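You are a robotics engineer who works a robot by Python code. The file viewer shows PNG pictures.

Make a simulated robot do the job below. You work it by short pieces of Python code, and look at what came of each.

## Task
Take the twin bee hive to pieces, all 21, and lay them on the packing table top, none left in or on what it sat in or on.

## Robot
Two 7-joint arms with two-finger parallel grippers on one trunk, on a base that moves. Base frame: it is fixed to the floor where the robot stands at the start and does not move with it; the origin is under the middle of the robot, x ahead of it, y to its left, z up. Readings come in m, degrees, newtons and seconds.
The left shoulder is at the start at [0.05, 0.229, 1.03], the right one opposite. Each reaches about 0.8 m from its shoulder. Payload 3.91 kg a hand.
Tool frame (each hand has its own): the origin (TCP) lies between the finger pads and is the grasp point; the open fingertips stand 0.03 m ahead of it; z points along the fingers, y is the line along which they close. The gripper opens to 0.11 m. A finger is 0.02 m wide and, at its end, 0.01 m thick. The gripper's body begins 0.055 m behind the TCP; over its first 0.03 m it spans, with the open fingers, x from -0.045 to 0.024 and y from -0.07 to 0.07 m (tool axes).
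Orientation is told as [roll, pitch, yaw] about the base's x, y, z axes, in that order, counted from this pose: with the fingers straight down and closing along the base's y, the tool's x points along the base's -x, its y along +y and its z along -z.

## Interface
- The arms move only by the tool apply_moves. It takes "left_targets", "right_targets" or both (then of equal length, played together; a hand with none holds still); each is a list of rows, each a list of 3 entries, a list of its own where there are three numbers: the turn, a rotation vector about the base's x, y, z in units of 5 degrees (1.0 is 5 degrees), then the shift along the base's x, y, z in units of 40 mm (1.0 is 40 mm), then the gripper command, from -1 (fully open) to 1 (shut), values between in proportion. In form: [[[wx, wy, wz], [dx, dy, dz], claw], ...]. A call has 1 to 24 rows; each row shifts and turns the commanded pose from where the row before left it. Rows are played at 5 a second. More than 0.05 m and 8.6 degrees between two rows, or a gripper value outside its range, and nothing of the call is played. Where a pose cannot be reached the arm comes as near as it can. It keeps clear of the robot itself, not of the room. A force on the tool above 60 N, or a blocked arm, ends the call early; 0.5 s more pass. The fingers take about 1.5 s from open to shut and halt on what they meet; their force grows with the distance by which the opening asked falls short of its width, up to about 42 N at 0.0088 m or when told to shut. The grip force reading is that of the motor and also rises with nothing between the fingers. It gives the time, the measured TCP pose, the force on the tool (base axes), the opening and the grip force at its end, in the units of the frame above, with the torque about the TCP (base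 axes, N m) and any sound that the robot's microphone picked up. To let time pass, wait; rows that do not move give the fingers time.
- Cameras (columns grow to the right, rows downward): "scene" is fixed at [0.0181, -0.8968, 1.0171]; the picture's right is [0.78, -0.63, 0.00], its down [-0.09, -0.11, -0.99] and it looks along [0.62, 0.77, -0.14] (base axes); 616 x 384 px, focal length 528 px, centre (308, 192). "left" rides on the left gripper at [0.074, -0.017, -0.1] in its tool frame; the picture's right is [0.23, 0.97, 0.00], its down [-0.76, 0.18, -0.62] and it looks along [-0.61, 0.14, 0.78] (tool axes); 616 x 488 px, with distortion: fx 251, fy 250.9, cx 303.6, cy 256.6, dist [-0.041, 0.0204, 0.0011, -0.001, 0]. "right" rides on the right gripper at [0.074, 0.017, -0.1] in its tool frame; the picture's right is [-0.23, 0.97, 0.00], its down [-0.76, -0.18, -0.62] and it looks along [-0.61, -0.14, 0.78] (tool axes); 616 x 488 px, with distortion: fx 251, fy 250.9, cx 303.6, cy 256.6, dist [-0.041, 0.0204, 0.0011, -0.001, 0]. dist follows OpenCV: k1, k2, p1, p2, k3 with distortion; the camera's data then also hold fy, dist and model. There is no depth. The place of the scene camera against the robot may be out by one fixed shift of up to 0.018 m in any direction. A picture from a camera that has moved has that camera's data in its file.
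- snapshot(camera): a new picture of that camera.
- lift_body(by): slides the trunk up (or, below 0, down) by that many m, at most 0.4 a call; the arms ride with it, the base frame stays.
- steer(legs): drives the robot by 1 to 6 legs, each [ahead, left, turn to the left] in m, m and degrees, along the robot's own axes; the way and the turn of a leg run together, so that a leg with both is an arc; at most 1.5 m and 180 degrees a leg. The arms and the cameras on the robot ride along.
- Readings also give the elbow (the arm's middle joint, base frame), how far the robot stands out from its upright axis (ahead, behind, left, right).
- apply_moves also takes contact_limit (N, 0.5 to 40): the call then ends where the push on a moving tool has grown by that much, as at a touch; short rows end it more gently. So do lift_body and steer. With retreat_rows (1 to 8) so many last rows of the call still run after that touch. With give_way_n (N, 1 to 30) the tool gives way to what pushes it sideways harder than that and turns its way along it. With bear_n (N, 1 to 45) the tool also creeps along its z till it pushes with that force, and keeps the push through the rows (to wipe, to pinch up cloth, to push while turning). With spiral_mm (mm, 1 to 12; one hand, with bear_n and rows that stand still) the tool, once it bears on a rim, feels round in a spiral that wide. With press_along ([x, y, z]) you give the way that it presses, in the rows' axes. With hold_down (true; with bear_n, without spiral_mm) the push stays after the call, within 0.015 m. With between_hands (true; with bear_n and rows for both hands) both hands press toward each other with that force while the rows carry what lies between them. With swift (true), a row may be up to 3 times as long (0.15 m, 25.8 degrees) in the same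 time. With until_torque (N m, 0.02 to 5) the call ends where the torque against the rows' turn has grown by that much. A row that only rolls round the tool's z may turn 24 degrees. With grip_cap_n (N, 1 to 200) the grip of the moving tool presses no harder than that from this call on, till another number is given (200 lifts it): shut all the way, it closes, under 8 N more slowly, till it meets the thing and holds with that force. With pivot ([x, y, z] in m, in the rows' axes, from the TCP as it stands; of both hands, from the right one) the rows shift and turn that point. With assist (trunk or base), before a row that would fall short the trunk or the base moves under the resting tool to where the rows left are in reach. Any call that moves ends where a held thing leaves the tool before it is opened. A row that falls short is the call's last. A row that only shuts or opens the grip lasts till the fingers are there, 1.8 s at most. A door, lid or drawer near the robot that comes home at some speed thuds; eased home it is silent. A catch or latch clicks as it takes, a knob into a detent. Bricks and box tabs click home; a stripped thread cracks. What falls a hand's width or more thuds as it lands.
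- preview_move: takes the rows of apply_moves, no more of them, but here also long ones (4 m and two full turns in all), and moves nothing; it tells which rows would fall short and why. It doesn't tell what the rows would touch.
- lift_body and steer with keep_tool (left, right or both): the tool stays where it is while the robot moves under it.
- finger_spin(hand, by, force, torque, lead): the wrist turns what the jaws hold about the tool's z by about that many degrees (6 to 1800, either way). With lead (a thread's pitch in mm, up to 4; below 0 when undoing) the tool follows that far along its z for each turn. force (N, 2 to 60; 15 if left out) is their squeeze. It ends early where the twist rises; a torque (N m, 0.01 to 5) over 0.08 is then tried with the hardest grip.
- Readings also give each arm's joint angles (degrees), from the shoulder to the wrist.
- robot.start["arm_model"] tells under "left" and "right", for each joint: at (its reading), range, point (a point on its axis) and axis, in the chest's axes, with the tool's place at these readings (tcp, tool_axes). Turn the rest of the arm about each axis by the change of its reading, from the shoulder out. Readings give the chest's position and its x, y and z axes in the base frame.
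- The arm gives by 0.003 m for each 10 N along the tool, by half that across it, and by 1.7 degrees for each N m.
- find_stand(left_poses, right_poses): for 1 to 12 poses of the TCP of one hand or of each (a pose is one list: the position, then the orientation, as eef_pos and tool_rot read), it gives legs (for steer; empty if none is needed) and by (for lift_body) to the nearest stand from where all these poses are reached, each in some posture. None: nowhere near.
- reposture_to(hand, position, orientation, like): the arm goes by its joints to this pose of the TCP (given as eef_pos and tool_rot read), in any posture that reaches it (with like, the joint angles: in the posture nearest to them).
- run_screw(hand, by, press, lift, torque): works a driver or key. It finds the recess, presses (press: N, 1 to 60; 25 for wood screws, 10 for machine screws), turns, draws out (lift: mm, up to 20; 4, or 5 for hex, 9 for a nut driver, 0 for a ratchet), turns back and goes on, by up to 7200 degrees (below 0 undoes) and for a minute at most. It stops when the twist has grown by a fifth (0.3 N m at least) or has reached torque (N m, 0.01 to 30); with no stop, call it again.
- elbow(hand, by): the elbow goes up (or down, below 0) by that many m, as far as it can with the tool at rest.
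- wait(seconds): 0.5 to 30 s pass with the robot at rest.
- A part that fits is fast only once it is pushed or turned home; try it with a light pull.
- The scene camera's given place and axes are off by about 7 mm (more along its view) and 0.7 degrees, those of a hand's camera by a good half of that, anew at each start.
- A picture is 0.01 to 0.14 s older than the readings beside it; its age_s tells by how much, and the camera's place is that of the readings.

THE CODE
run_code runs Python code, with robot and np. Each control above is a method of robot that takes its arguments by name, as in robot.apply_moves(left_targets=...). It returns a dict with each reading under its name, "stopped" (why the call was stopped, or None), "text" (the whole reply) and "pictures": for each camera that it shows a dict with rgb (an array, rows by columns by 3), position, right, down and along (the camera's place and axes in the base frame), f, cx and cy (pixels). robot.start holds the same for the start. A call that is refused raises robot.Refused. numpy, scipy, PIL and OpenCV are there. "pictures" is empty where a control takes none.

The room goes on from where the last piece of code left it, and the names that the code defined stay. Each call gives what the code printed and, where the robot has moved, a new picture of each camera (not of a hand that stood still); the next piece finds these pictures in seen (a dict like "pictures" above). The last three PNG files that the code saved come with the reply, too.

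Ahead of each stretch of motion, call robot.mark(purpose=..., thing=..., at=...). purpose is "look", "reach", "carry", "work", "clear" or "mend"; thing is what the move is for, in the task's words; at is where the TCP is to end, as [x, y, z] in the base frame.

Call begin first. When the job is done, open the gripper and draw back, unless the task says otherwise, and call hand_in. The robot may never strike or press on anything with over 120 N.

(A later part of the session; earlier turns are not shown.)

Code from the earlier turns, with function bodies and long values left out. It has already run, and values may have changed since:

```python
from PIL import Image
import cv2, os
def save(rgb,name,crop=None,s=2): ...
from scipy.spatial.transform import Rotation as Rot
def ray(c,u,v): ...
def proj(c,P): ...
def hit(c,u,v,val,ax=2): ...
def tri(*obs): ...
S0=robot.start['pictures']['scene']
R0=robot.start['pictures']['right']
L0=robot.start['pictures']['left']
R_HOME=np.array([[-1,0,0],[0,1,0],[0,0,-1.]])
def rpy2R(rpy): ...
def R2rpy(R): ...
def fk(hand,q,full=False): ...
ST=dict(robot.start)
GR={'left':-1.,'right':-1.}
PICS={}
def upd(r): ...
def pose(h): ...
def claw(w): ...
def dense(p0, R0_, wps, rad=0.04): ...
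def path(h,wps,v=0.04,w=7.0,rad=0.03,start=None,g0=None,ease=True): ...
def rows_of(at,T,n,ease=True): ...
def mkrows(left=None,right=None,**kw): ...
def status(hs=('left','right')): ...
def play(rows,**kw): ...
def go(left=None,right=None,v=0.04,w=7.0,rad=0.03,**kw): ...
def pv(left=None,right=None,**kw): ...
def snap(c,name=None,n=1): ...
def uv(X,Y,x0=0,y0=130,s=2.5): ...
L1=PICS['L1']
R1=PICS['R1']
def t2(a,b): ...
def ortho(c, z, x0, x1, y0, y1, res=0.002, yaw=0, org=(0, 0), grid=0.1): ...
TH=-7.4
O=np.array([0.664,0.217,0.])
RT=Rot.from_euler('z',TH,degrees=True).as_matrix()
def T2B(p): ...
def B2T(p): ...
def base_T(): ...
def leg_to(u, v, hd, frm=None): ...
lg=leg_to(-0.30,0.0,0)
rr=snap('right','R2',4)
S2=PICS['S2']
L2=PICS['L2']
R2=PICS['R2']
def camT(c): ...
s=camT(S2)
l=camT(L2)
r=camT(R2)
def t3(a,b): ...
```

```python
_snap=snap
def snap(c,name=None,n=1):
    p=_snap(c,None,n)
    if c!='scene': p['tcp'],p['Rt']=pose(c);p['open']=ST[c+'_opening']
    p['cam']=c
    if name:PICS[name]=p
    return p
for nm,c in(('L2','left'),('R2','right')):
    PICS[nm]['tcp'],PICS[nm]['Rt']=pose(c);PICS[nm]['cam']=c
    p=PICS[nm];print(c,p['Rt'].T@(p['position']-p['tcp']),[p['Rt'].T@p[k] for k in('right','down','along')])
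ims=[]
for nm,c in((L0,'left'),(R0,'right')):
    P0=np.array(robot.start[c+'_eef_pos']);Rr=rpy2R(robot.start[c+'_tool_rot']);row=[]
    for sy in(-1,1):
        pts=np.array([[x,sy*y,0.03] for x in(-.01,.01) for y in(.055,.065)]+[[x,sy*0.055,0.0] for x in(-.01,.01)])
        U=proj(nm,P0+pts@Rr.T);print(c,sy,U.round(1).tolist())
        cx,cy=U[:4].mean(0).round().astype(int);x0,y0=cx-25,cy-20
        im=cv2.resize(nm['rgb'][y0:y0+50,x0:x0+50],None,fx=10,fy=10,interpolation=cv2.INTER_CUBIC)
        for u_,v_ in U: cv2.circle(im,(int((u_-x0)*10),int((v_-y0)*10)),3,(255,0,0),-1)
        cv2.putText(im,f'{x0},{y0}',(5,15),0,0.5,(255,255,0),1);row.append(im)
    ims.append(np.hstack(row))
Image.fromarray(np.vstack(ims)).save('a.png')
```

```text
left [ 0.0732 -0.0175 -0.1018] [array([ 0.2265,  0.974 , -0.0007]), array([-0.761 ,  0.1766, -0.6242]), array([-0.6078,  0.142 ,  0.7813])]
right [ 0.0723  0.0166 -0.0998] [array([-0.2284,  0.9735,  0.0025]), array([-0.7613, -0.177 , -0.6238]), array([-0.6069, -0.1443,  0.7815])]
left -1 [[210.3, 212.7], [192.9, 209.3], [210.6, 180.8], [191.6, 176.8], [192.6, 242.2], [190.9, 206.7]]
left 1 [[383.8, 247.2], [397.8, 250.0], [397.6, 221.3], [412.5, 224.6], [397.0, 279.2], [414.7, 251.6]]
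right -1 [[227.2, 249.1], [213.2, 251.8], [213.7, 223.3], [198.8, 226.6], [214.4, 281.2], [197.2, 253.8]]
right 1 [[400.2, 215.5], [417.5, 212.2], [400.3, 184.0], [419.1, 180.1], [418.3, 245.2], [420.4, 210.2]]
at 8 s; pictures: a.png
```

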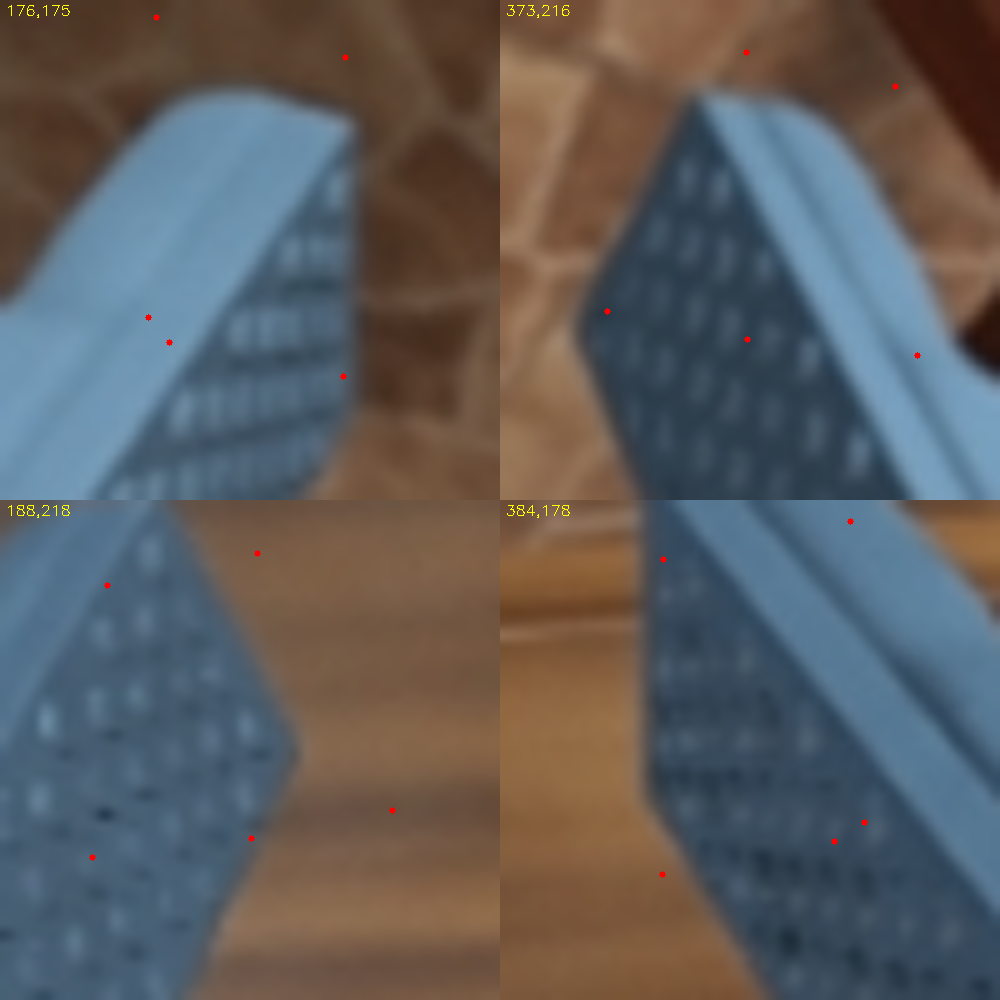

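```python
from scipy.optimize import least_squares
from scipy.sparse import lil_matrix
PICS['L0']=dict(L0);PICS['R0']=dict(R0)
for k in PICS: PICS[k]['cam']={'L':'left','R':'right','S':'scene'}[k[0]]
def _on(M):
    U,_,Vt=np.linalg.svd(M);return U@Vt
MOUNT={'right':(np.array([0.074,0.017,-0.1]),_on(np.array([[-0.2273,0.9739,0],[-0.7614,-0.1777,-0.6235],[-0.6072,-0.1417,0.7818]]).T)),
       'left':(np.array([0.074,-0.017,-0.1]),_on(np.array([[0.2273,0.9739,0],[-0.7614,0.1777,-0.6235],[-0.6072,0.1417,0.7818]]).T))}
def cR(c): return _on(np.array([c['right'],c['down'],c['along']]).T)
def withpose(c,p,R):
    d=dict(c);d['position']=p;d['right'],d['down'],d['along']=R.T;return d
CAL={'left':np.zeros(6),'right':np.zeros(6),'scene':np.zeros(6)}
def cal(c,x=None):
    x=CAL[c['cam']] if x is None else x;R=cR(c)
    return withpose(c,np.array(c['position'])+R@x[3:],R@Rot.from_rotvec(x[:3]).as_matrix())
def C(n): return camT(cal(PICS[n] if isinstance(n,str) else n))
def gmask(cam):
    m=np.full((488,616),255,np.uint8)
    poly=np.array([(0,420),(35,385),(50,375),(95,305),(180,208),(212,205),(228,245),(195,300),(425,265),(390,210),(390,163),(425,163),(530,248),(560,270),(616,350),(616,488),(0,488)])
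    if cam=='left': poly=np.array([(0,410),(50,315),(95,255),(150,205),(190,175),(222,180),(222,225),(190,268),(385,298),(372,245),(385,215),(415,218),(485,315),(530,380),(616,470),(616,488),(0,488)])
    cv2.fillPoly(m,[poly],0);return m
sift=cv2.SIFT_create(4000,contrastThreshold=0.02);FE={}
def feats(n):
    if n not in FE:
        c=PICS[n];g=cv2.resize(cv2.cvtColor(c['rgb'],cv2.COLOR_RGB2GRAY),None,fx=2,fy=2,interpolation=cv2.INTER_CUBIC)
        m=None if c['cam']=='scene' else cv2.resize(gmask(c['cam']),None,fx=2,fy=2,interpolation=cv2.INTER_NEAREST)
        k,d=sift.detectAndCompute(g,m);d=np.sqrt(d/np.maximum(d.sum(1,keepdims=True),1e-6))
        FE[n]=((np.array([x.pt for x in k])+0.25)/2,d.astype(np.float32))
    return FE[n]
def rays(c,U):
    U=np.array(U,float).reshape(-1,2)
    if c.get('dist') is not None:
        K=np.array([[c['f'],0,c['cx']],[0,c['fy'],c['cy']],[0,0,1]]);xy=cv2.undistortPointsIter(U[:,None],K,np.array(c['dist'],float),None,None,(3,50,1e-9))[:,0]
    else: xy=(U-[c['cx'],c['cy']])/c['f']
    d=np.c_[xy,np.ones(len(U))];return d/np.linalg.norm(d,axis=1,keepdims=True)
def epi(pa,Ra,da,pb,Rb,db):
    A=da@Ra.T;B=db@Rb.T;t=pb-pa;t=t/np.linalg.norm(t);na=np.cross(t,A);nb=np.cross(t,B)
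    return (na*B).sum(1)/np.sqrt((na**2).sum(1)+(nb**2).sum(1)+1e-9)
def match(a,b,gate=0.025):
    (Ua,Da),(Ub,Db)=feats(a),feats(b);ms=cv2.BFMatcher().knnMatch(Da,Db,k=2)
    ij=np.array([(m.queryIdx,m.trainIdx) for m,n in ms if m.distance<0.75*n.distance]).reshape(-1,2)
    if len(ij)<5:return None
    ca,cb=cal(PICS[a]),cal(PICS[b]);da,db=rays(ca,Ua[ij[:,0]]),rays(cb,Ub[ij[:,1]])
    e=epi(ca['position'],cR(ca),da,cb['position'],cR(cb),db);ok=abs(e)<gate
    return da[ok],db[ok]
import itertools
MT={}
for a,b in itertools.combinations(['L0','R0','L1','R1','L2','R2'],2):
    m=match(a,b)
    if m is not None and len(m[0])>=8: MT[a,b]=m
print({k:len(v[0]) for k,v in MT.items()})
ims=[]
for c,org in((L1,[(190,175),(370,212)]),(R1,[(185,208),(382,165)])):
    row=[]
    for x0,y0 in org:
        im=cv2.resize(c['rgb'][y0:y0+50,x0:x0+50],None,fx=10,fy=10,interpolation=cv2.INTER_CUBIC);cv2.putText(im,f'{x0},{y0}',(5,15),0,0.5,(255,255,0),1);row.append(im)
    ims.append(np.hstack(row))
Image.fromarray(np.vstack(ims)).save('a.png')
ims=[]
for c,org in((L0,[(145,299),(229,311),(407,336),(469,344)]),(R0,[(103,348),(174,338),(382,309),(483,293)])):
    row=[]
    for x0,y0 in org:
        x0-=15;y0-=15
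        im=cv2.resize(c['rgb'][y0:y0+30,x0:x0+30],None,fx=10,fy=10,interpolation=cv2.INTER_CUBIC);cv2.putText(im,f'{x0},{y0}',(5,15),0,0.5,(255,255,0),1);row.append(im)
    ims.append(np.hstack(row))
Image.fromarray(np.vstack(ims)).save('b.png')
```

```text
{('L0', 'R0'): 285, ('L1', 'R1'): 50, ('L1', 'L2'): 208, ('L1', 'R2'): 64, ('R1', 'L2'): 24, ('R1', 'R2'): 171, ('L2', 'R2'): 36}
at 8 s; pictures: a.png, b.png
```

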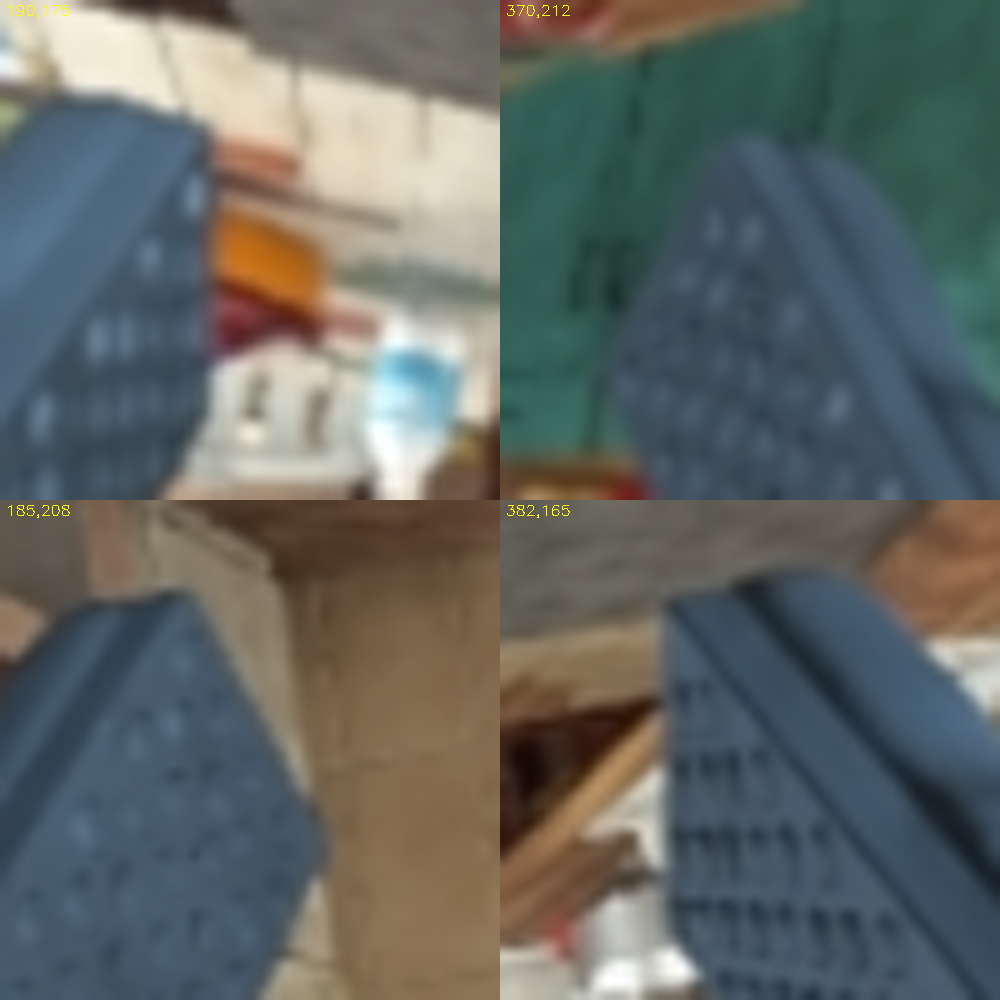

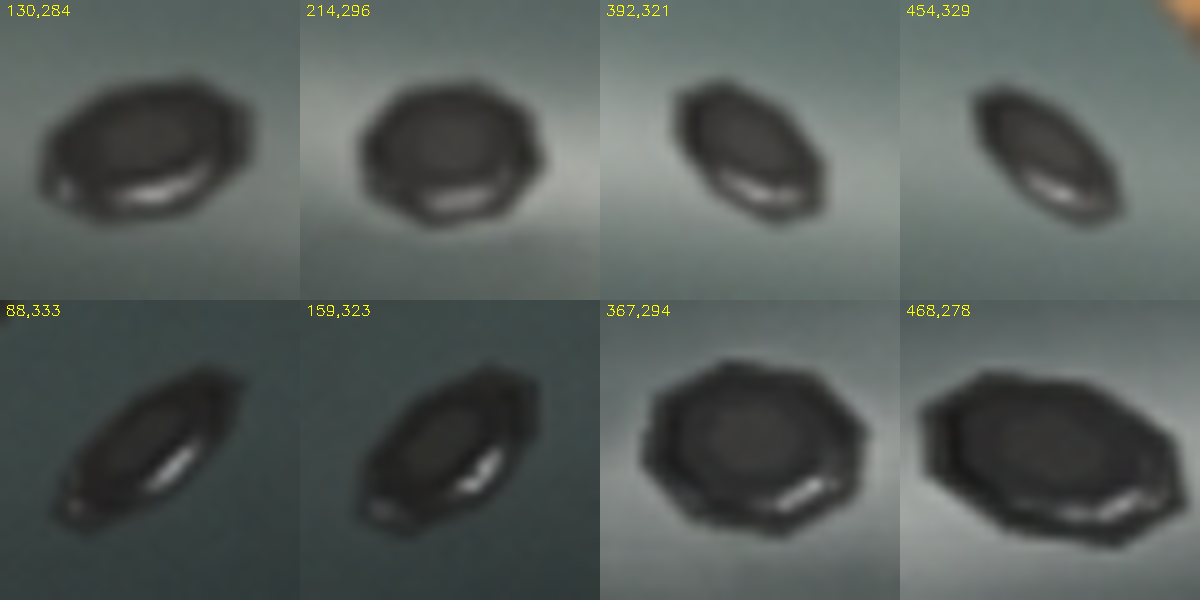

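```python
TIP={'left':[(211.2,187.5),(211.5,216.3),(393.0,225.0),(380.6,249.0)],'right':[(204.0,217.2),(217.8,243.0),(398.3,175.3),(398.5,207.5)]}
SCR={'left':[(144.8,299.2),(229.2,311.5),(407.0,336.3),(468.8,344.6)],'right':[(102.8,348.0),(174.0,338.2),(382.4,308.8),(483.3,293.9)]}
def toolcam(h,x=None):
    return cal(withpose(PICS['L0' if h=='left' else 'R0'],*MOUNT[h]),x)
def calibrate():
    names=sorted({n for k in MT for n in k});ix={n:i for i,n in enumerate(names)}
    def res(x,parts=False):
        X={'left':x[:6],'right':x[6:12]};g=x[12:19];out=[];pt=[]
        hw,tz,hy,xs,zs,y1,y2=g
        tips=np.array([[hw,-hy,tz],[-hw,-hy,tz],[hw,hy,tz],[-hw,hy,tz]]);scr=np.array([[xs,y,zs] for y in(-y2,-y1,y1,y2)])
        for h in X:
            tc=toolcam(h,X[h]);pt+=[(proj(tc,tips)-TIP[h]).ravel()/0.5,(proj(tc,scr)-SCR[h]).ravel()/0.5]
            out+=[X[h][:3]/0.008,X[h][3:]/0.003]
        out+=pt;out.append([(hw-0.01)/0.001,(tz-0.03)/0.001,(hy-0.055)/0.0005,(xs-0.024)/0.003,(zs+0.065)/0.02])
        PP={}
        for n in names:
            e=x[19+6*ix[n]:25+6*ix[n]];c=cal(PICS[n],X[PICS[n]['cam']]+e);PP[n]=(c['position'],cR(c));out+=[e[:3]/0.002,e[3:]/0.001]
        es=[]
        for (a,b),(da,db) in MT.items():
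            e=epi(*PP[a],da,*PP[b],db)/0.0012;es.append(e);out.append(np.sign(e)*np.sqrt(np.log1p(e*e))*min(1,np.sqrt(60/len(e))))
        if parts:return pt,es
        return np.concatenate(out)
    x0=np.r_[CAL['left'],CAL['right'],0.01,0.03,0.055,0.024,-0.065,0.025,0.045,np.zeros(6*len(names))]
    s=least_squares(res,x0,x_scale=0.002,max_nfev=60);x=s.x
    sd=np.sqrt(np.diag(np.linalg.inv(s.jac.T@s.jac)))
    CAL['left']=x[:6];CAL['right']=x[6:12]
    pt,es=res(x,True)
    for h,o in(('left',0),('right',6)):print(h,'deg',np.degrees(x[o:o+3]).round(2),'mm',(x[o+3:o+6]*1e3).round(1),'sd',np.degrees(sd[o:o+3]).round(2),(sd[o+3:o+6]*1e3).round(1))
    print('geom',x[12:19],'pt res',[np.abs(p).max().round(1) for p in pt],'epi med',[np.median(abs(e)).round(2) for e in es])
calibrate()
l=C('L2');r=C('R2')
print('handle front top L',t3((1014,540),(423,576)),'R',t3((1067,551),(476,562)))
print('handle front bot L',t3((1006,585),(433,622)),'R',t3((1058,598),(486,607)))
print('handle back top L',t3((910,333),(537,352)),'R',t3((941,337),(570,345)))
print('roof BL',t3((655,296),(281,436)))
def t2(a,b): return tri((C('L1'),*uv(*a)),(C('R1'),*uv(*b)))
print('base FL bottom',t2((700,577),(272,742)))
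print('base FR bottom',t2((987,663),(591,679)))
print('roof FL top',t2((722,433),(248,571)))
print('roof FR top',t2((1018,507),(572,514)))
print('roof BR top',t2((1004,447),(614,443)))
```

```text
left deg [0.24 0.15 0.21] mm [-0.6  0.8 -4.3] sd [0.21 0.09 0.08] [0.2 0.8 1.3]
right deg [-0.21 -0.02 -0.15] mm [2.5 3.1 6.1] sd [0.21 0.09 0.07] [0.2 0.7 1.2]
geom [ 0.0095  0.0301  0.0551  0.0223 -0.0625  0.0249  0.0454] pt res [np.float64(0.6), np.float64(0.2), np.float64(0.4), np.float64(0.4)] epi med [np.float64(0.36), np.float64(0.35), np.float64(0.43), np.float64(0.46), np.float64(0.23), np.float64(0.36), np.float64(0.32)]
handle front top L (array([0.4463, 0.0156, 1.0143]), [0.0002, 0.0002]) R (array([ 0.446 , -0.0074,  1.0153]), [0.0003, 0.0003])
handle front bot L (array([0.445 , 0.0152, 0.9929]), [0.0003, 0.0003]) R (array([ 0.4451, -0.0076,  0.9933]), [0.0003, 0.0003])
handle back top L (array([0.6414, 0.0202, 1.0132]), [0.001, 0.001]) R (array([ 0.6434, -0.0008,  1.0133]), [0.0, 0.0])
roof BL (array([0.6546, 0.1934, 0.9898]), [0.0, 0.0])
base FL bottom (array([0.3952, 0.1732, 0.8086]), [0.0012, 0.0012])
base FR bottom (array([ 0.4056, -0.1772,  0.813 ]), [0.0021, 0.0021])
roof FL top (array([0.4263, 0.186 , 0.9873]), [0.0021, 0.0021])
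roof FR top (array([ 0.4427, -0.1795,  0.9869]), [0.001, 0.001])
roof BR top (array([ 0.6578, -0.1772,  0.9887]), [0.0011, 0.0011])
at 8 s; pictures: none, as the robot has not moved
```

```python
def TR(rx=0,ry=0,rz=0): return RT@rpy2R([rx,ry,rz])   # orientation given in the table frame
def poseT(h):
    p,R=pose(h);return B2T(p),RT.T@R
def st(hs=('right',)):
    for h in hs:
        p,R=poseT(h);print(h,'T',p,'rpy',R2rpy(R).round(1),'F',(RT.T@np.array(ST[h+'_wrist_force'])).round(1),'M',(RT.T@np.array(ST[h+'_torque'])).round(2),'open',ST[h+'_opening'],'gf',ST[h+'_finger_force'],'elb',B2T(ST[h+'_elbow']).round(3),'q',ST[h+'_joint angles'])
    snd=[x for x in (ST.get('text') or '').split('\n') if 'sound' in x.lower() or 'short' in x.lower() or 'heard' in x.lower()]
    print('t',ST['time'],'stopped',ST.get('stopped'),'base',base_T(),'chest z',ST['chest position'][2],snd)
def W(p,R=None,w=None,v=None): return (None if p is None else T2B(p),R,None if w is None else claw(w),v)
def mark(pu,th,p): robot.mark(purpose=pu,thing=th,at=[float(x) for x in T2B(p)])
mark('reach','roof',[0.36,-0.25,1.27])
upd(robot.steer(legs=[leg_to(-0.11,-0.03,0)]));st(('left','right'))
snap('left','L3',3);snap('right','R3',3)
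Rg=TR(0,-30,1.6)
pre=[0.515,0.006,1.09]
print(pv(right=[W(pre,Rg,0.06),W([0.534,0.007,1.023]),W([0.534,0.007,1.07]),W([0.534,-0.48,1.07]),W([0.534,-0.48,0.873])]))
print(B2T(ST['left_eef_pos']))
```

```text
left T [0.3576 0.1948 1.2708] rpy [ -0.3 -47.9   0.5] F [ 0.8 -0.2  0.6] M [ 0.01 -0.01  0.01] open 0.1098 gf 0.1 elb [0.103 0.45  1.284] q [116.5, 56.6, -79.4, 119.6, -103.7, 89.1, -117.9]
right T [ 0.3623 -0.2449  1.2696] rpy [ -0.  -47.8   0.5] F [ 0.2 -0.7 -0.1] M [0. 0. 0.] open 0.1102 gf 0.0 elb [ 0.105 -0.504  1.297] q [120.5, 56.4, -84.4, 119.4, -102.7, 87.0, -117.2]
t 10.1 stopped None base [-0.1124 -0.0257  0.2   ] chest z 1.2014 []
right hand would fall short: row 13, 14, 15 (row 13: joint 7 at its end (1 is at the shoulder); short by 0.02 m and 0.0 degrees; another posture of the arm reaches the last pose; with assist the robot looks for a place from which the rows are in reach)
[0.3576 0.1948 1.2708]
at 10 s; pictures: scene, right, left
```

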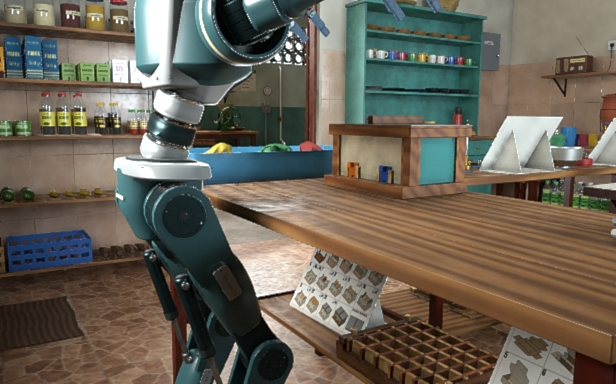

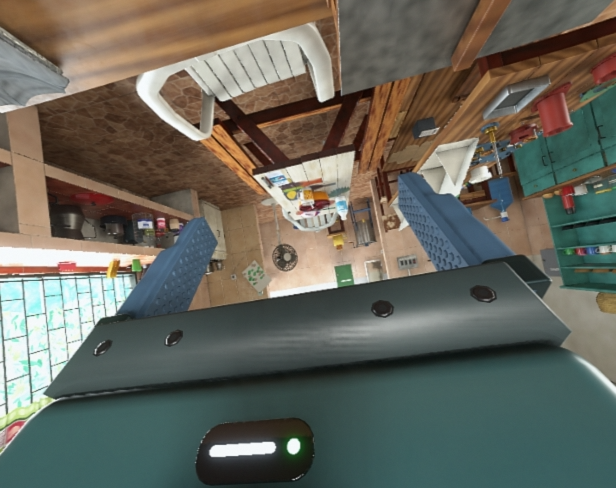

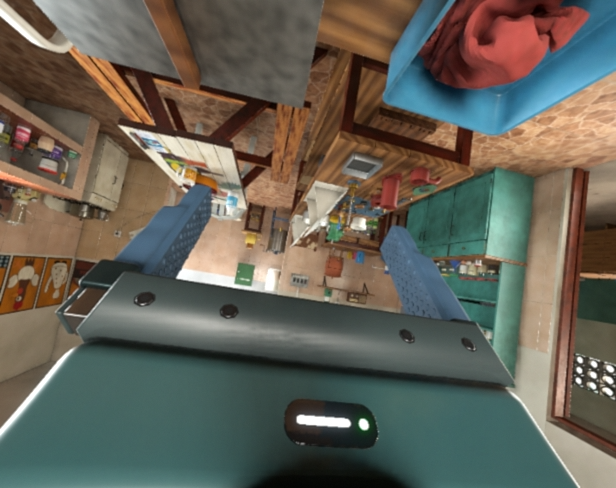

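```python
def OR(tilt=0,roll=-180,yaw=0,side=0):
    # roll: about the tool's own axis (as yaw when upright); tilt: fingers lean toward +u; side: lean toward +v; yaw: about the vertical, table frame
    return RT@(Rot.from_euler('z',yaw,degrees=True)*Rot.from_euler('x',side,degrees=True)*Rot.from_euler('y',-tilt,degrees=True)*Rot.from_euler('z',roll,degrees=True)).as_matrix()@R_HOME
Rg=OR(30,-180,1.6)
pre=[0.50,0.006,1.09]
w1=[W([0.44,-0.12,1.2],OR(39,-90,0.8),0.09),W(pre,Rg,0.06)]
print(pv(right=w1+[W([0.534,0.007,1.023]),W([0.534,0.007,1.07]),W([0.534,-0.48,1.07]),W([0.534,-0.48,0.873])]))
mark('reach','roof',pre)
go(right=w1,w=8.3,rad=0.08);st()
p=snap('right','R4',3)
def view(c,name='a.png',s=2,crop=None,pts=None,flip=False,lines=None):
    c=C(c);x0,y0,x1,y1=crop or (0,0,616,c['rgb'].shape[0] if c['cam']=='scene' else 340)
    im=cv2.resize(np.ascontiguousarray(c['rgb'][y0:y1,x0:x1]),None,fx=s,fy=s,interpolation=cv2.INTER_CUBIC)
    if pts is not None:
        for u_,v_ in proj(c,pts): cv2.circle(im,(int((u_-x0)*s),int((v_-y0)*s)),2,(255,0,255),-1)
    for L in lines or []:
        for a,b in zip(L[:-1],L[1:]):
            for u_,v_ in proj(c,np.linspace(a,b,25)): cv2.circle(im,(int((u_-x0)*s),int((v_-y0)*s)),1,(0,255,255),-1)
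    Image.fromarray(im[::-1,::-1] if flip else im).save(name)
view('R4',s=2.5,pts=[[0.446,0.0156,1.014],[0.446,-0.0074,1.014],[0.642,0.0202,1.0135],[0.642,-0.0008,1.0135]])
```

```text
every row is in reach
right T [0.5012 0.0074 1.0882] rpy [  -0.4   29.6 -178.7] F [ 0.2 -1.  -0.3] M [-0.01  0.01 -0.02] open 0.0602 gf 0.1 elb [ 0.248 -0.249  1.205] q [89.8, 2.6, -78.9, 65.3, -120.6, 84.9, 60.1]
t 15.4 stopped None base [-0.1119 -0.0257  0.3   ] chest z 1.2002 []
at 15 s; pictures: scene, right, a.png
```

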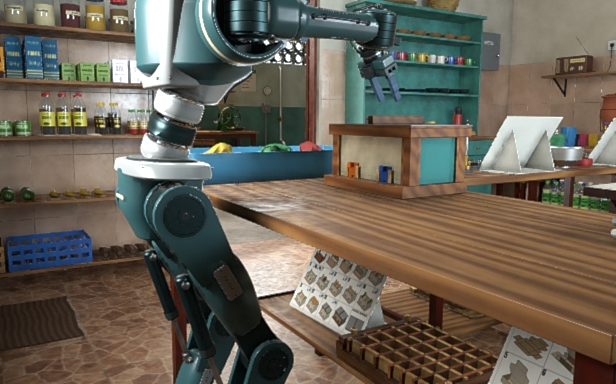

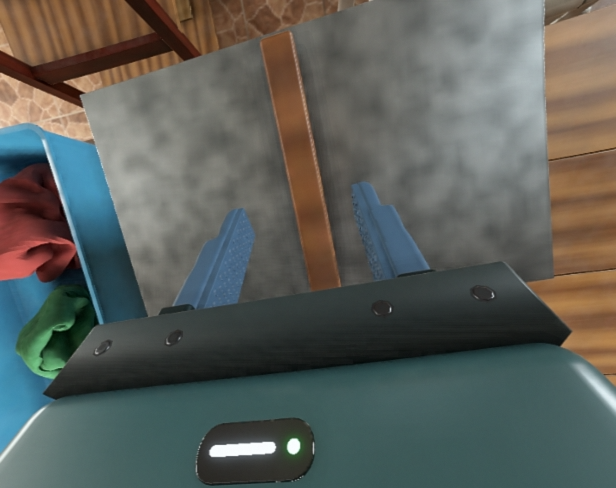

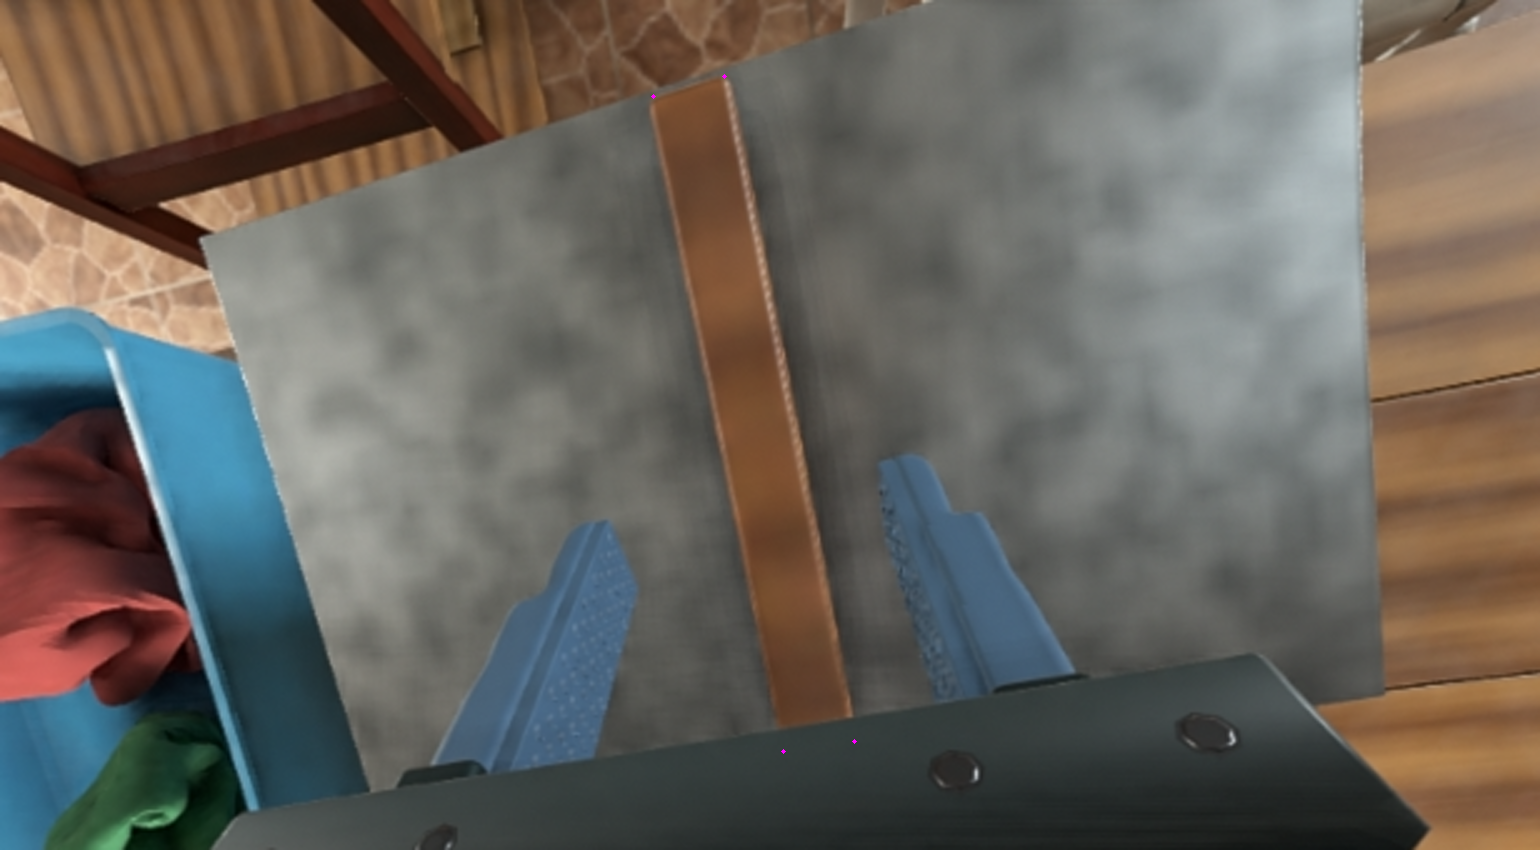

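```python
c=C('R4')
for nm,(X,Y),z in(('BL',(200,238),.989),('FR',(1385,694),.989),('hBL',(652,104),1.014),('hBR',(728,79),1.014),('hL',(779,725),1.014),('hR',(848,715),1.014),('edge',(1365,66),.811),('edge',(1538,16),.811)):
    print(nm,hit(c,X/2.5,Y/2.5,z))
print(tri((c,200/2.5,238/2.5),(C('L2'),*uv(655,296,150,250,3.5)),(C('R2'),*uv(281,436,50,250,3.5))))
print(tri((c,1385/2.5,694/2.5),(C('R2'),*uv(864,538,50,250,3.5))))
def grip(h,w,**kw):
    g=claw(w);r=upd(robot.apply_moves(**{h+'_targets':[[[0,0,0],[0,0,0],g]]},**kw));GR[h]=g;return r
mark('reach','roof',[0.533,0.007,1.024])
go(right=[W([0.525,0.007,1.05],Rg,0.05),W([0.533,0.007,1.024],Rg,0.04)],v=0.02);st()
grip('right',0);st()
mark('carry','roof',[0.533,0.007,1.075])
p,_=poseT('right')
go(right=[W(p+[0,0,0.055])],v=0.012,contact_limit=25);st()
print(ST['text'])
```

```text
BL [0.6551 0.1957 0.989 ]
FR [ 0.4304 -0.1803  0.989 ]
hBL [0.64   0.0208 1.014 ]
hBR [ 0.6408 -0.0016  1.014 ]
hL [0.4548 0.0156 1.014 ]
hR [ 0.4551 -0.0066  1.014 ]
edge [ 0.6991 -0.3129  0.811 ]
edge [ 0.6967 -0.3799  0.811 ]
(array([0.654 , 0.1935, 0.9903]), [0.0007, 0.0002, 0.0005])
(array([ 0.4311, -0.1787,  0.9909]), [0.0001, 0.0001])
right T [0.5314 0.0063 1.0255] rpy [   0.1   30.  -177.9] F [-0.4 -0.1 -0.5] M [ 0.   -0.03  0.  ] open 0.0397 gf 0.0 elb [ 0.252 -0.234  1.177] q [84.7, -0.5, -82.1, 55.4, -123.6, 76.0, 55.9]
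t 16.8 stopped None base [-0.1119 -0.0257  0.3   ] chest z 1.2002 []
right T [0.5312 0.0061 1.0252] rpy [   0.3   30.1 -178.2] F [-0.1 -0.5  0.4] M [-0.02 -0.02  0.06] open 0.0238 gf 42.3 elb [ 0.251 -0.232  1.172] q [84.7, -0.7, -82.1, 55.3, -123.7, 76.2, 56.4]
t 17.6 stopped None base [-0.1119 -0.0257  0.2   ] chest z 1.2001 []
right T [0.5334 0.0051 1.0806] rpy [   0.2   30.  -178.4] F [ 0.5 -0.  -6.3] M [-0.    0.09  0.02] open 0.0238 gf 41.7 elb [ 0.249 -0.229  1.202] q [90.0, -1.1, -79.4, 54.4, -120.4, 80.8, 54.0]
t 21.0 stopped None base [-0.1119 -0.0257  0.2   ] chest z 1.2015 []
time: 21.0
left_eef_pos: [1.0436, 0.3643, 1.2703]
left_tool_rot: [-0.3, -47.9, -6.9]
left_wrist_force: [0.6, 0.3, 0.1]
left_torque: [0.02, -0.03, -0.01]
left_opening: 0.1098
left_finger_force: 0.1
left_joint angles: [116.4, 56.7, -79.4, 119.7, -103.8, 89.1, -117.9]
left_elbow: [0.8242, 0.6501, 1.2836]
right_eef_pos: [1.1936, 0.1534, 1.0806]
right_tool_rot: [0.2, 30.0, 174.2]
right_wrist_force: [0.5, -0.1, -6.3]
right_torque: [0.01, 0.09, 0.02]
right_opening: 0.0238
right_finger_force: 41.7
right_joint angles: [90.0, -1.1, -79.4, 54.4, -120.4, 80.8, 54.0]
right_elbow: [0.8818, -0.0424, 1.2018]
right joints allow a turn about the tool's z of: [130.0, -230.0]
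trunk travel left (down, up): [-0.42, 0.083]
robot x, y, heading: [0.5497, 0.2059, -7.2]
stands out: [0.672, 0.295, 0.541, 0.295]
chest position: [0.553, 0.2027, 1.2015]
chest axes: [[0.9924, -0.1227, -0.0007], [0.1227, 0.9924, 0.0], [0.0007, -0.0001, 1.0]]
at 21 s; pictures: scene, right
```

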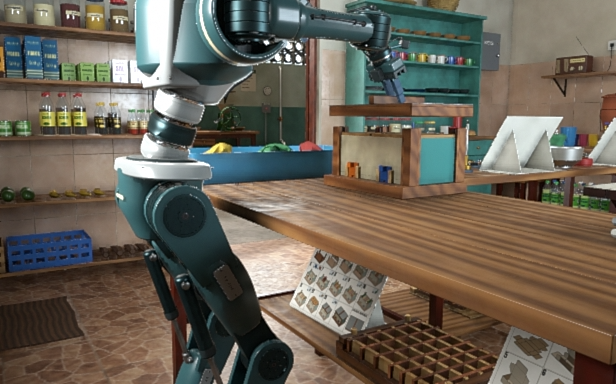

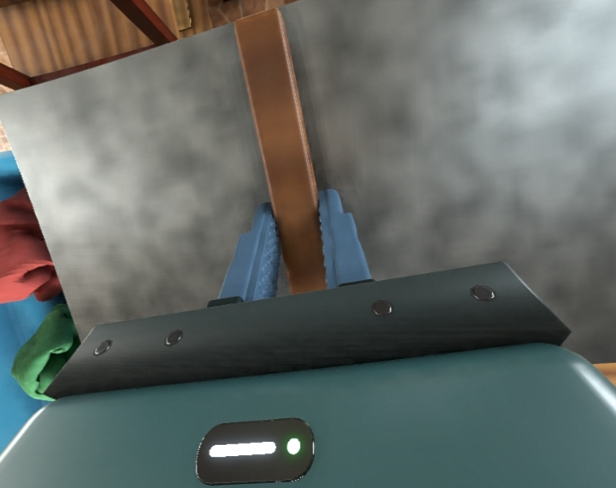

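```python
Image.fromarray(np.vstack([ortho(C('R2'),0.811,0.3,0.8,-0.95,-0.1,0.001),ortho(C('R3'),0.811,0.3,0.8,-0.95,-0.1,0.001)])).save('b.png')
view(snap('scene'),'c.png',6,(310,80,490,210))
Rp=OR(30,-180,0)
wp=[W([0.535,-0.44,1.085],Rp),W([0.54,-0.475,1.0]),W([0.54,-0.475,0.895])]
print(pv(right=wp+[W([0.54,-0.475,0.87])]))
```

```text
every row is in reach
at 21 s; pictures: scene, b.png, c.png
```

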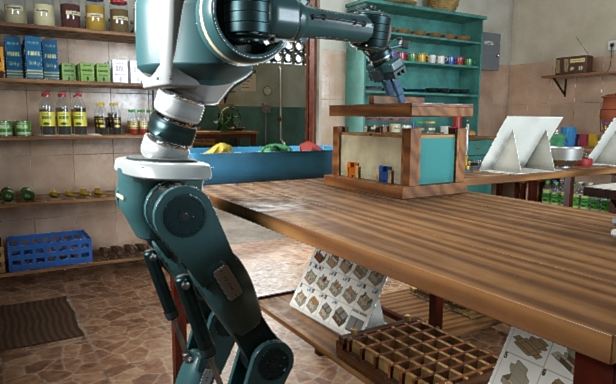

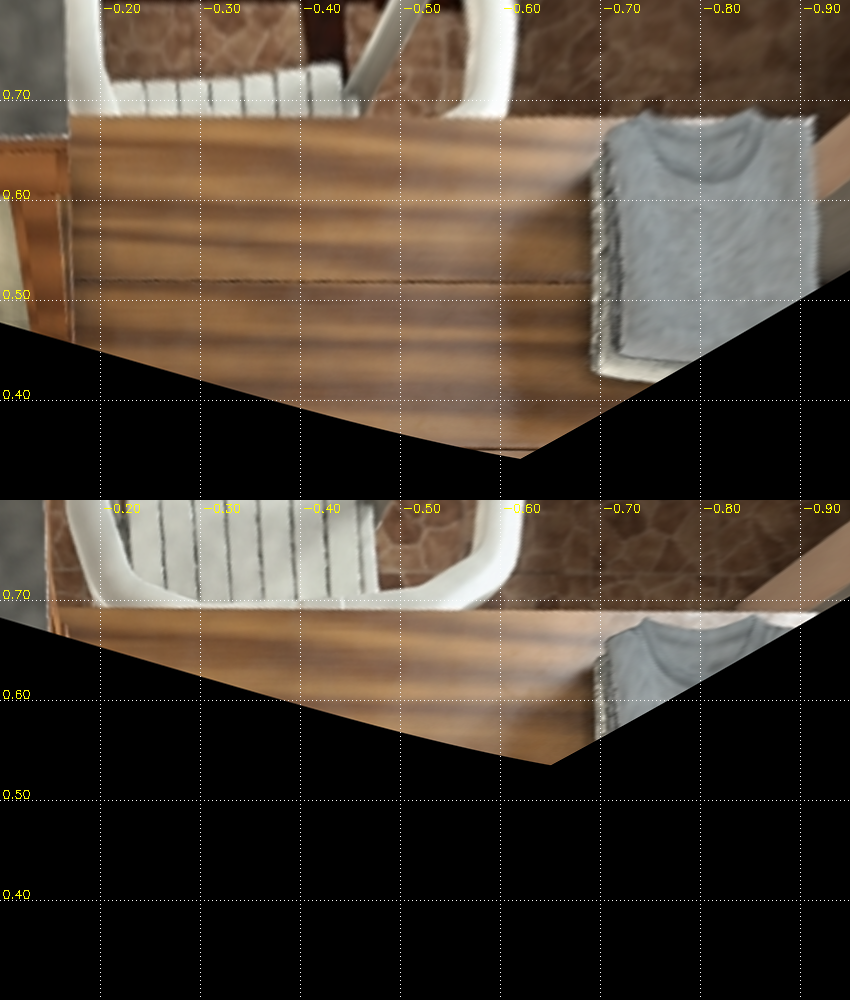

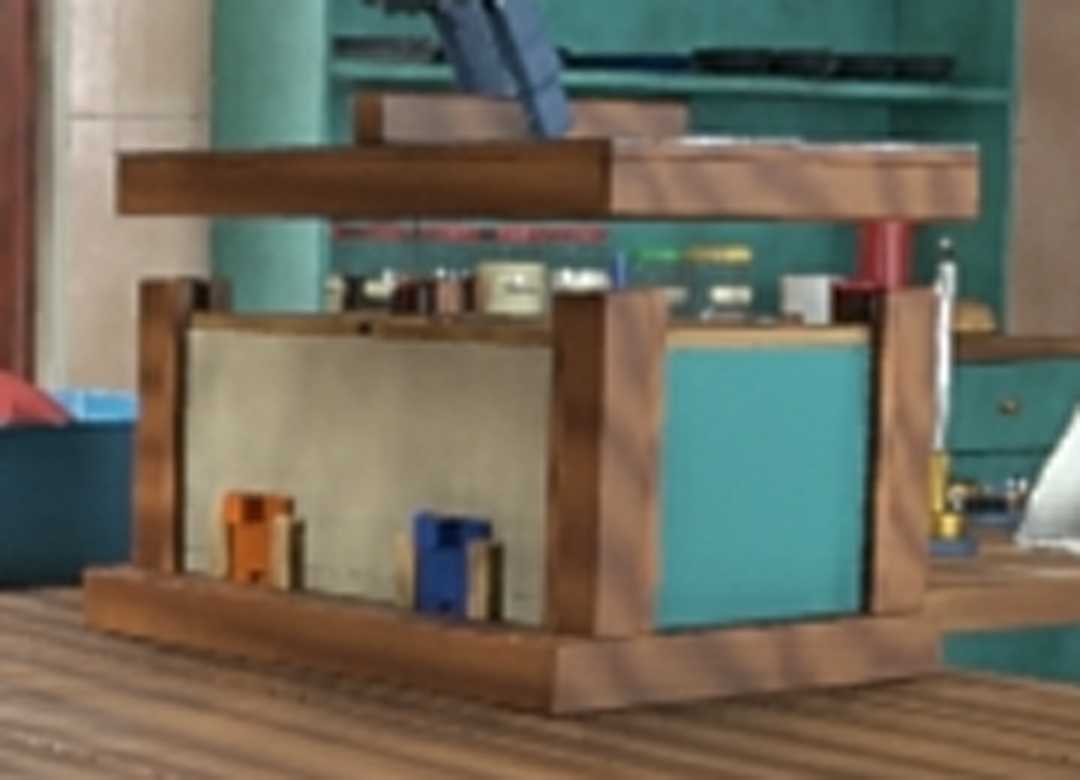

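```python
mark('carry','roof',[0.54,-0.475,0.877])
go(right=[W([0.535,-0.45,1.085],Rp),W([0.54,-0.475,1.0]),W([0.54,-0.475,0.893],None,None,0.03)],rad=0.06);st()
go(right=[W([0.54,-0.475,0.865])],v=0.004,contact_limit=4);st()
print(ST['text'][:300])
```

```text
right T [ 0.5367 -0.4744  0.8942] rpy [   0.1   30.1 -179.8] F [-0.   0.1 -6.6] M [ 0.02  0.02 -0.01] open 0.0238 gf 42.2 elb [ 0.144 -0.476  1.115] q [65.4, 48.5, -71.7, 53.7, -105.5, 49.9, 5.2]
t 25.2 stopped None base [-0.1119 -0.0257  0.2   ] chest z 1.2016 []
right T [ 0.5409 -0.4761  0.8659] rpy [   0.2   30.1 -179.8] F [-0.6 -1.2 -4.7] M [0.06 0.11 0.  ] open 0.0238 gf 41.8 elb [ 0.155 -0.463  1.104] q [63.3, 45.3, -71.4, 48.0, -104.4, 46.8, 2.0]
t 27.5 stopped None base [-0.1119 -0.0257  0.2   ] chest z 1.2016 []
time: 27.5
left_eef_pos: [1.0435, 0.364, 1.2704]
left_tool_rot: [-0.3, -47.9, -6.9]
left_wrist_force: [-0.5, -0.1, 0.1]
left_torque: [-0.01, -0.02, 0.01]
left_opening: 0.1098
left_finger_force: 0.1
left_joint angles: [116.4, 56.7, -79.4, 119.7, -103.8, 89.1, -117.9]
left_elbow: [0.8242, 0.6501, 1.28
at 27 s; pictures: scene, right
```

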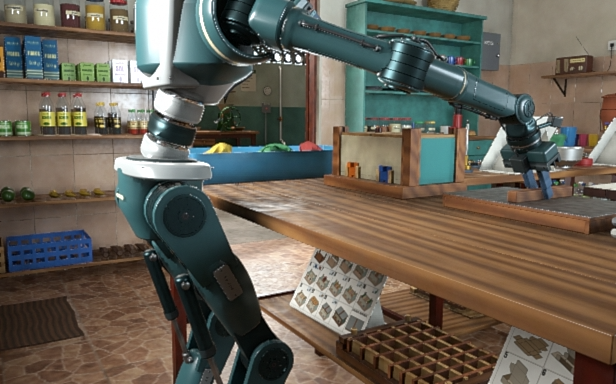

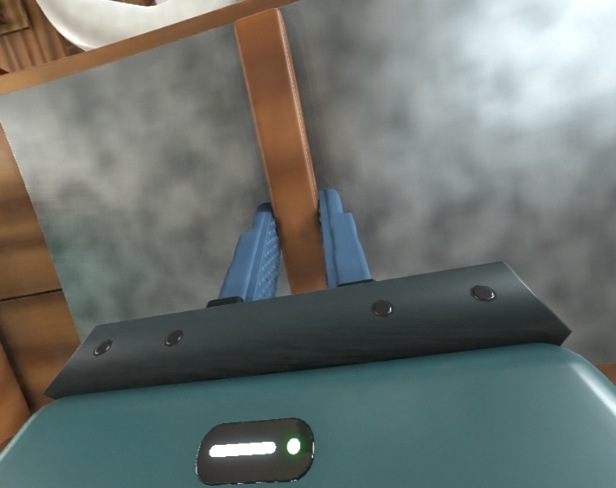

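```python
p,_=poseT('right')
go(right=[W(p+[0,0,-0.004])],v=0.002,contact_limit=4);st()
if ST['right_wrist_force'][2]>-3:
    mark('clear','roof',[0.52,-0.47,0.95])
    grip('right',0.05)
    mark('reach','right inner cover',[0.47,-0.06,1.11])
    go(right=[W([0.51,-0.46,0.97]),W([0.47,-0.33,1.11]),W([0.47,-0.06,1.11],OR(25,-180,1.6),0.08)],rad=0.07);st()
    snap('right','R5',4);view('R5',s=2.5)
```

```text
STOPPED: stopped in row 3 (right hand): the force on the tool changed by as much as was asked; the commanded pose now lies on the row's line, as far along as the tool got
right T [ 0.5405 -0.4761  0.8659] rpy [   0.2   30.1 -179.8] F [-0.7  0.4 -4. ] M [ 0.14 -0.13  0.  ] open 0.0238 gf 42.0 elb [ 0.152 -0.462  1.105] q [63.2, 45.4, -71.4, 48.1, -104.4, 46.7, 2.0]
t 28.6 stopped stopped in row 3 (right hand): the force on the tool changed by as much as was asked; the commanded pose now lies on the row's line, as far along as the tool got base [-0.1119 -0.0257  0.2   ] chest z 1.2015 []
at 29 s; pictures: scene
```

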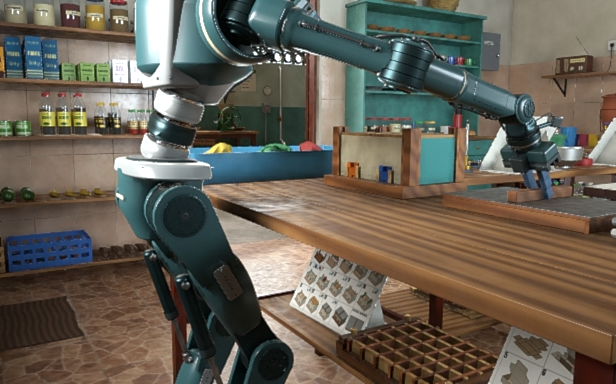

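```python
mark('clear','roof',[0.52,-0.47,0.95])
grip('right',0.05);st()
mark('reach','right inner cover',[0.47,-0.06,1.11])
go(right=[W([0.51,-0.46,0.97]),W([0.47,-0.33,1.11]),W([0.47,-0.06,1.11],OR(25,-180,1.6),0.08)],rad=0.07);st()
snap('right','R5',4);view('R5',s=2.5)
```

```text
right T [ 0.5411 -0.4761  0.8658] rpy [   0.2   30.1 -179.8] F [ 0.3  0.  -0.1] M [-0.    0.01 -0.02] open 0.05 gf 0.0 elb [ 0.153 -0.464  1.101] q [63.3, 45.1, -71.3, 47.6, -104.3, 46.7, 1.6]
t 30.1 stopped None base [-0.1119 -0.0257  0.2   ] chest z 1.1999 []
right T [ 0.471  -0.0576  1.1112] rpy [   0.    25.3 -178.3] F [ 0.8  0.6 -0.7] M [-0.03 -0.   -0.01] open 0.08 gf 0.0 elb [ 0.247 -0.313  1.204] q [89.7, 14.3, -74.0, 79.0, -115.7, 93.1, 59.2]
t 34.1 stopped None base [-0.1119 -0.0257  0.3   ] chest z 1.1999 []
at 34 s; pictures: scene, right, a.png
```

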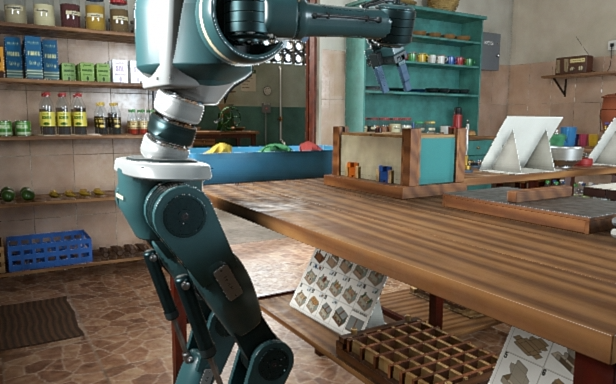

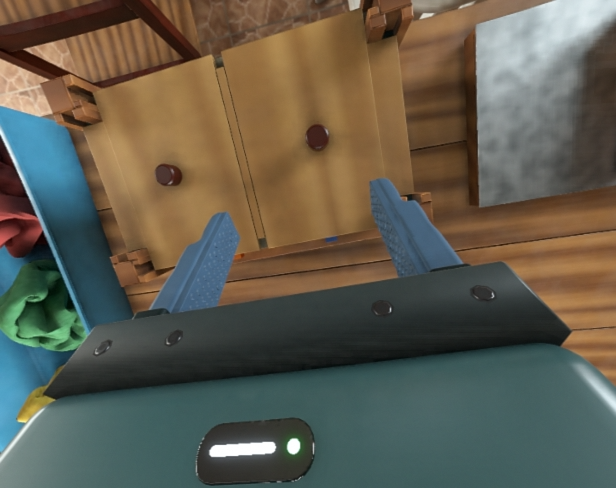

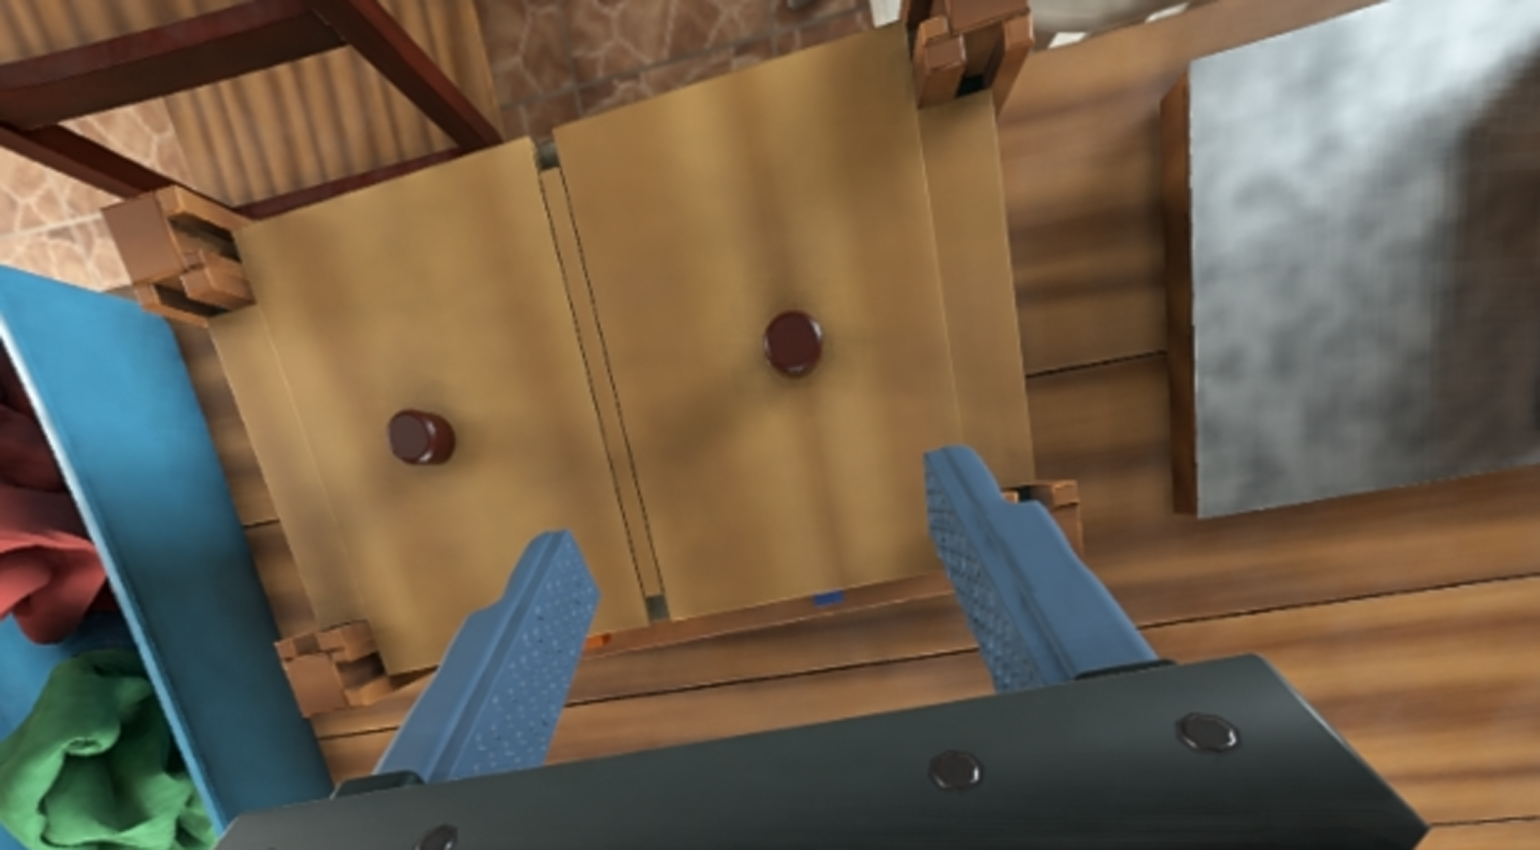

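```python
snap('left','L5',4);view('L5','a.png',4,(60,0,400,160));snap('scene','S5',4);view('S5','b.png',8,(320,105,480,205))
HC=np.array([0.5428,0.0073,0]);HY=1.55;RH=Rot.from_euler('z',HY,degrees=True).as_matrix()
def H2T(p): return HC+RH@np.array(p,float)
def T2H(p): return RH.T@(np.array(p,float)-HC)
Image.fromarray(ortho(C('R5'),0.963,-0.16,0.14,-0.22,0.22,0.0004,HY,HC,grid=0.05)).save('c.png')
```

```text
at 34 s; pictures: a.png, b.png, c.png
```

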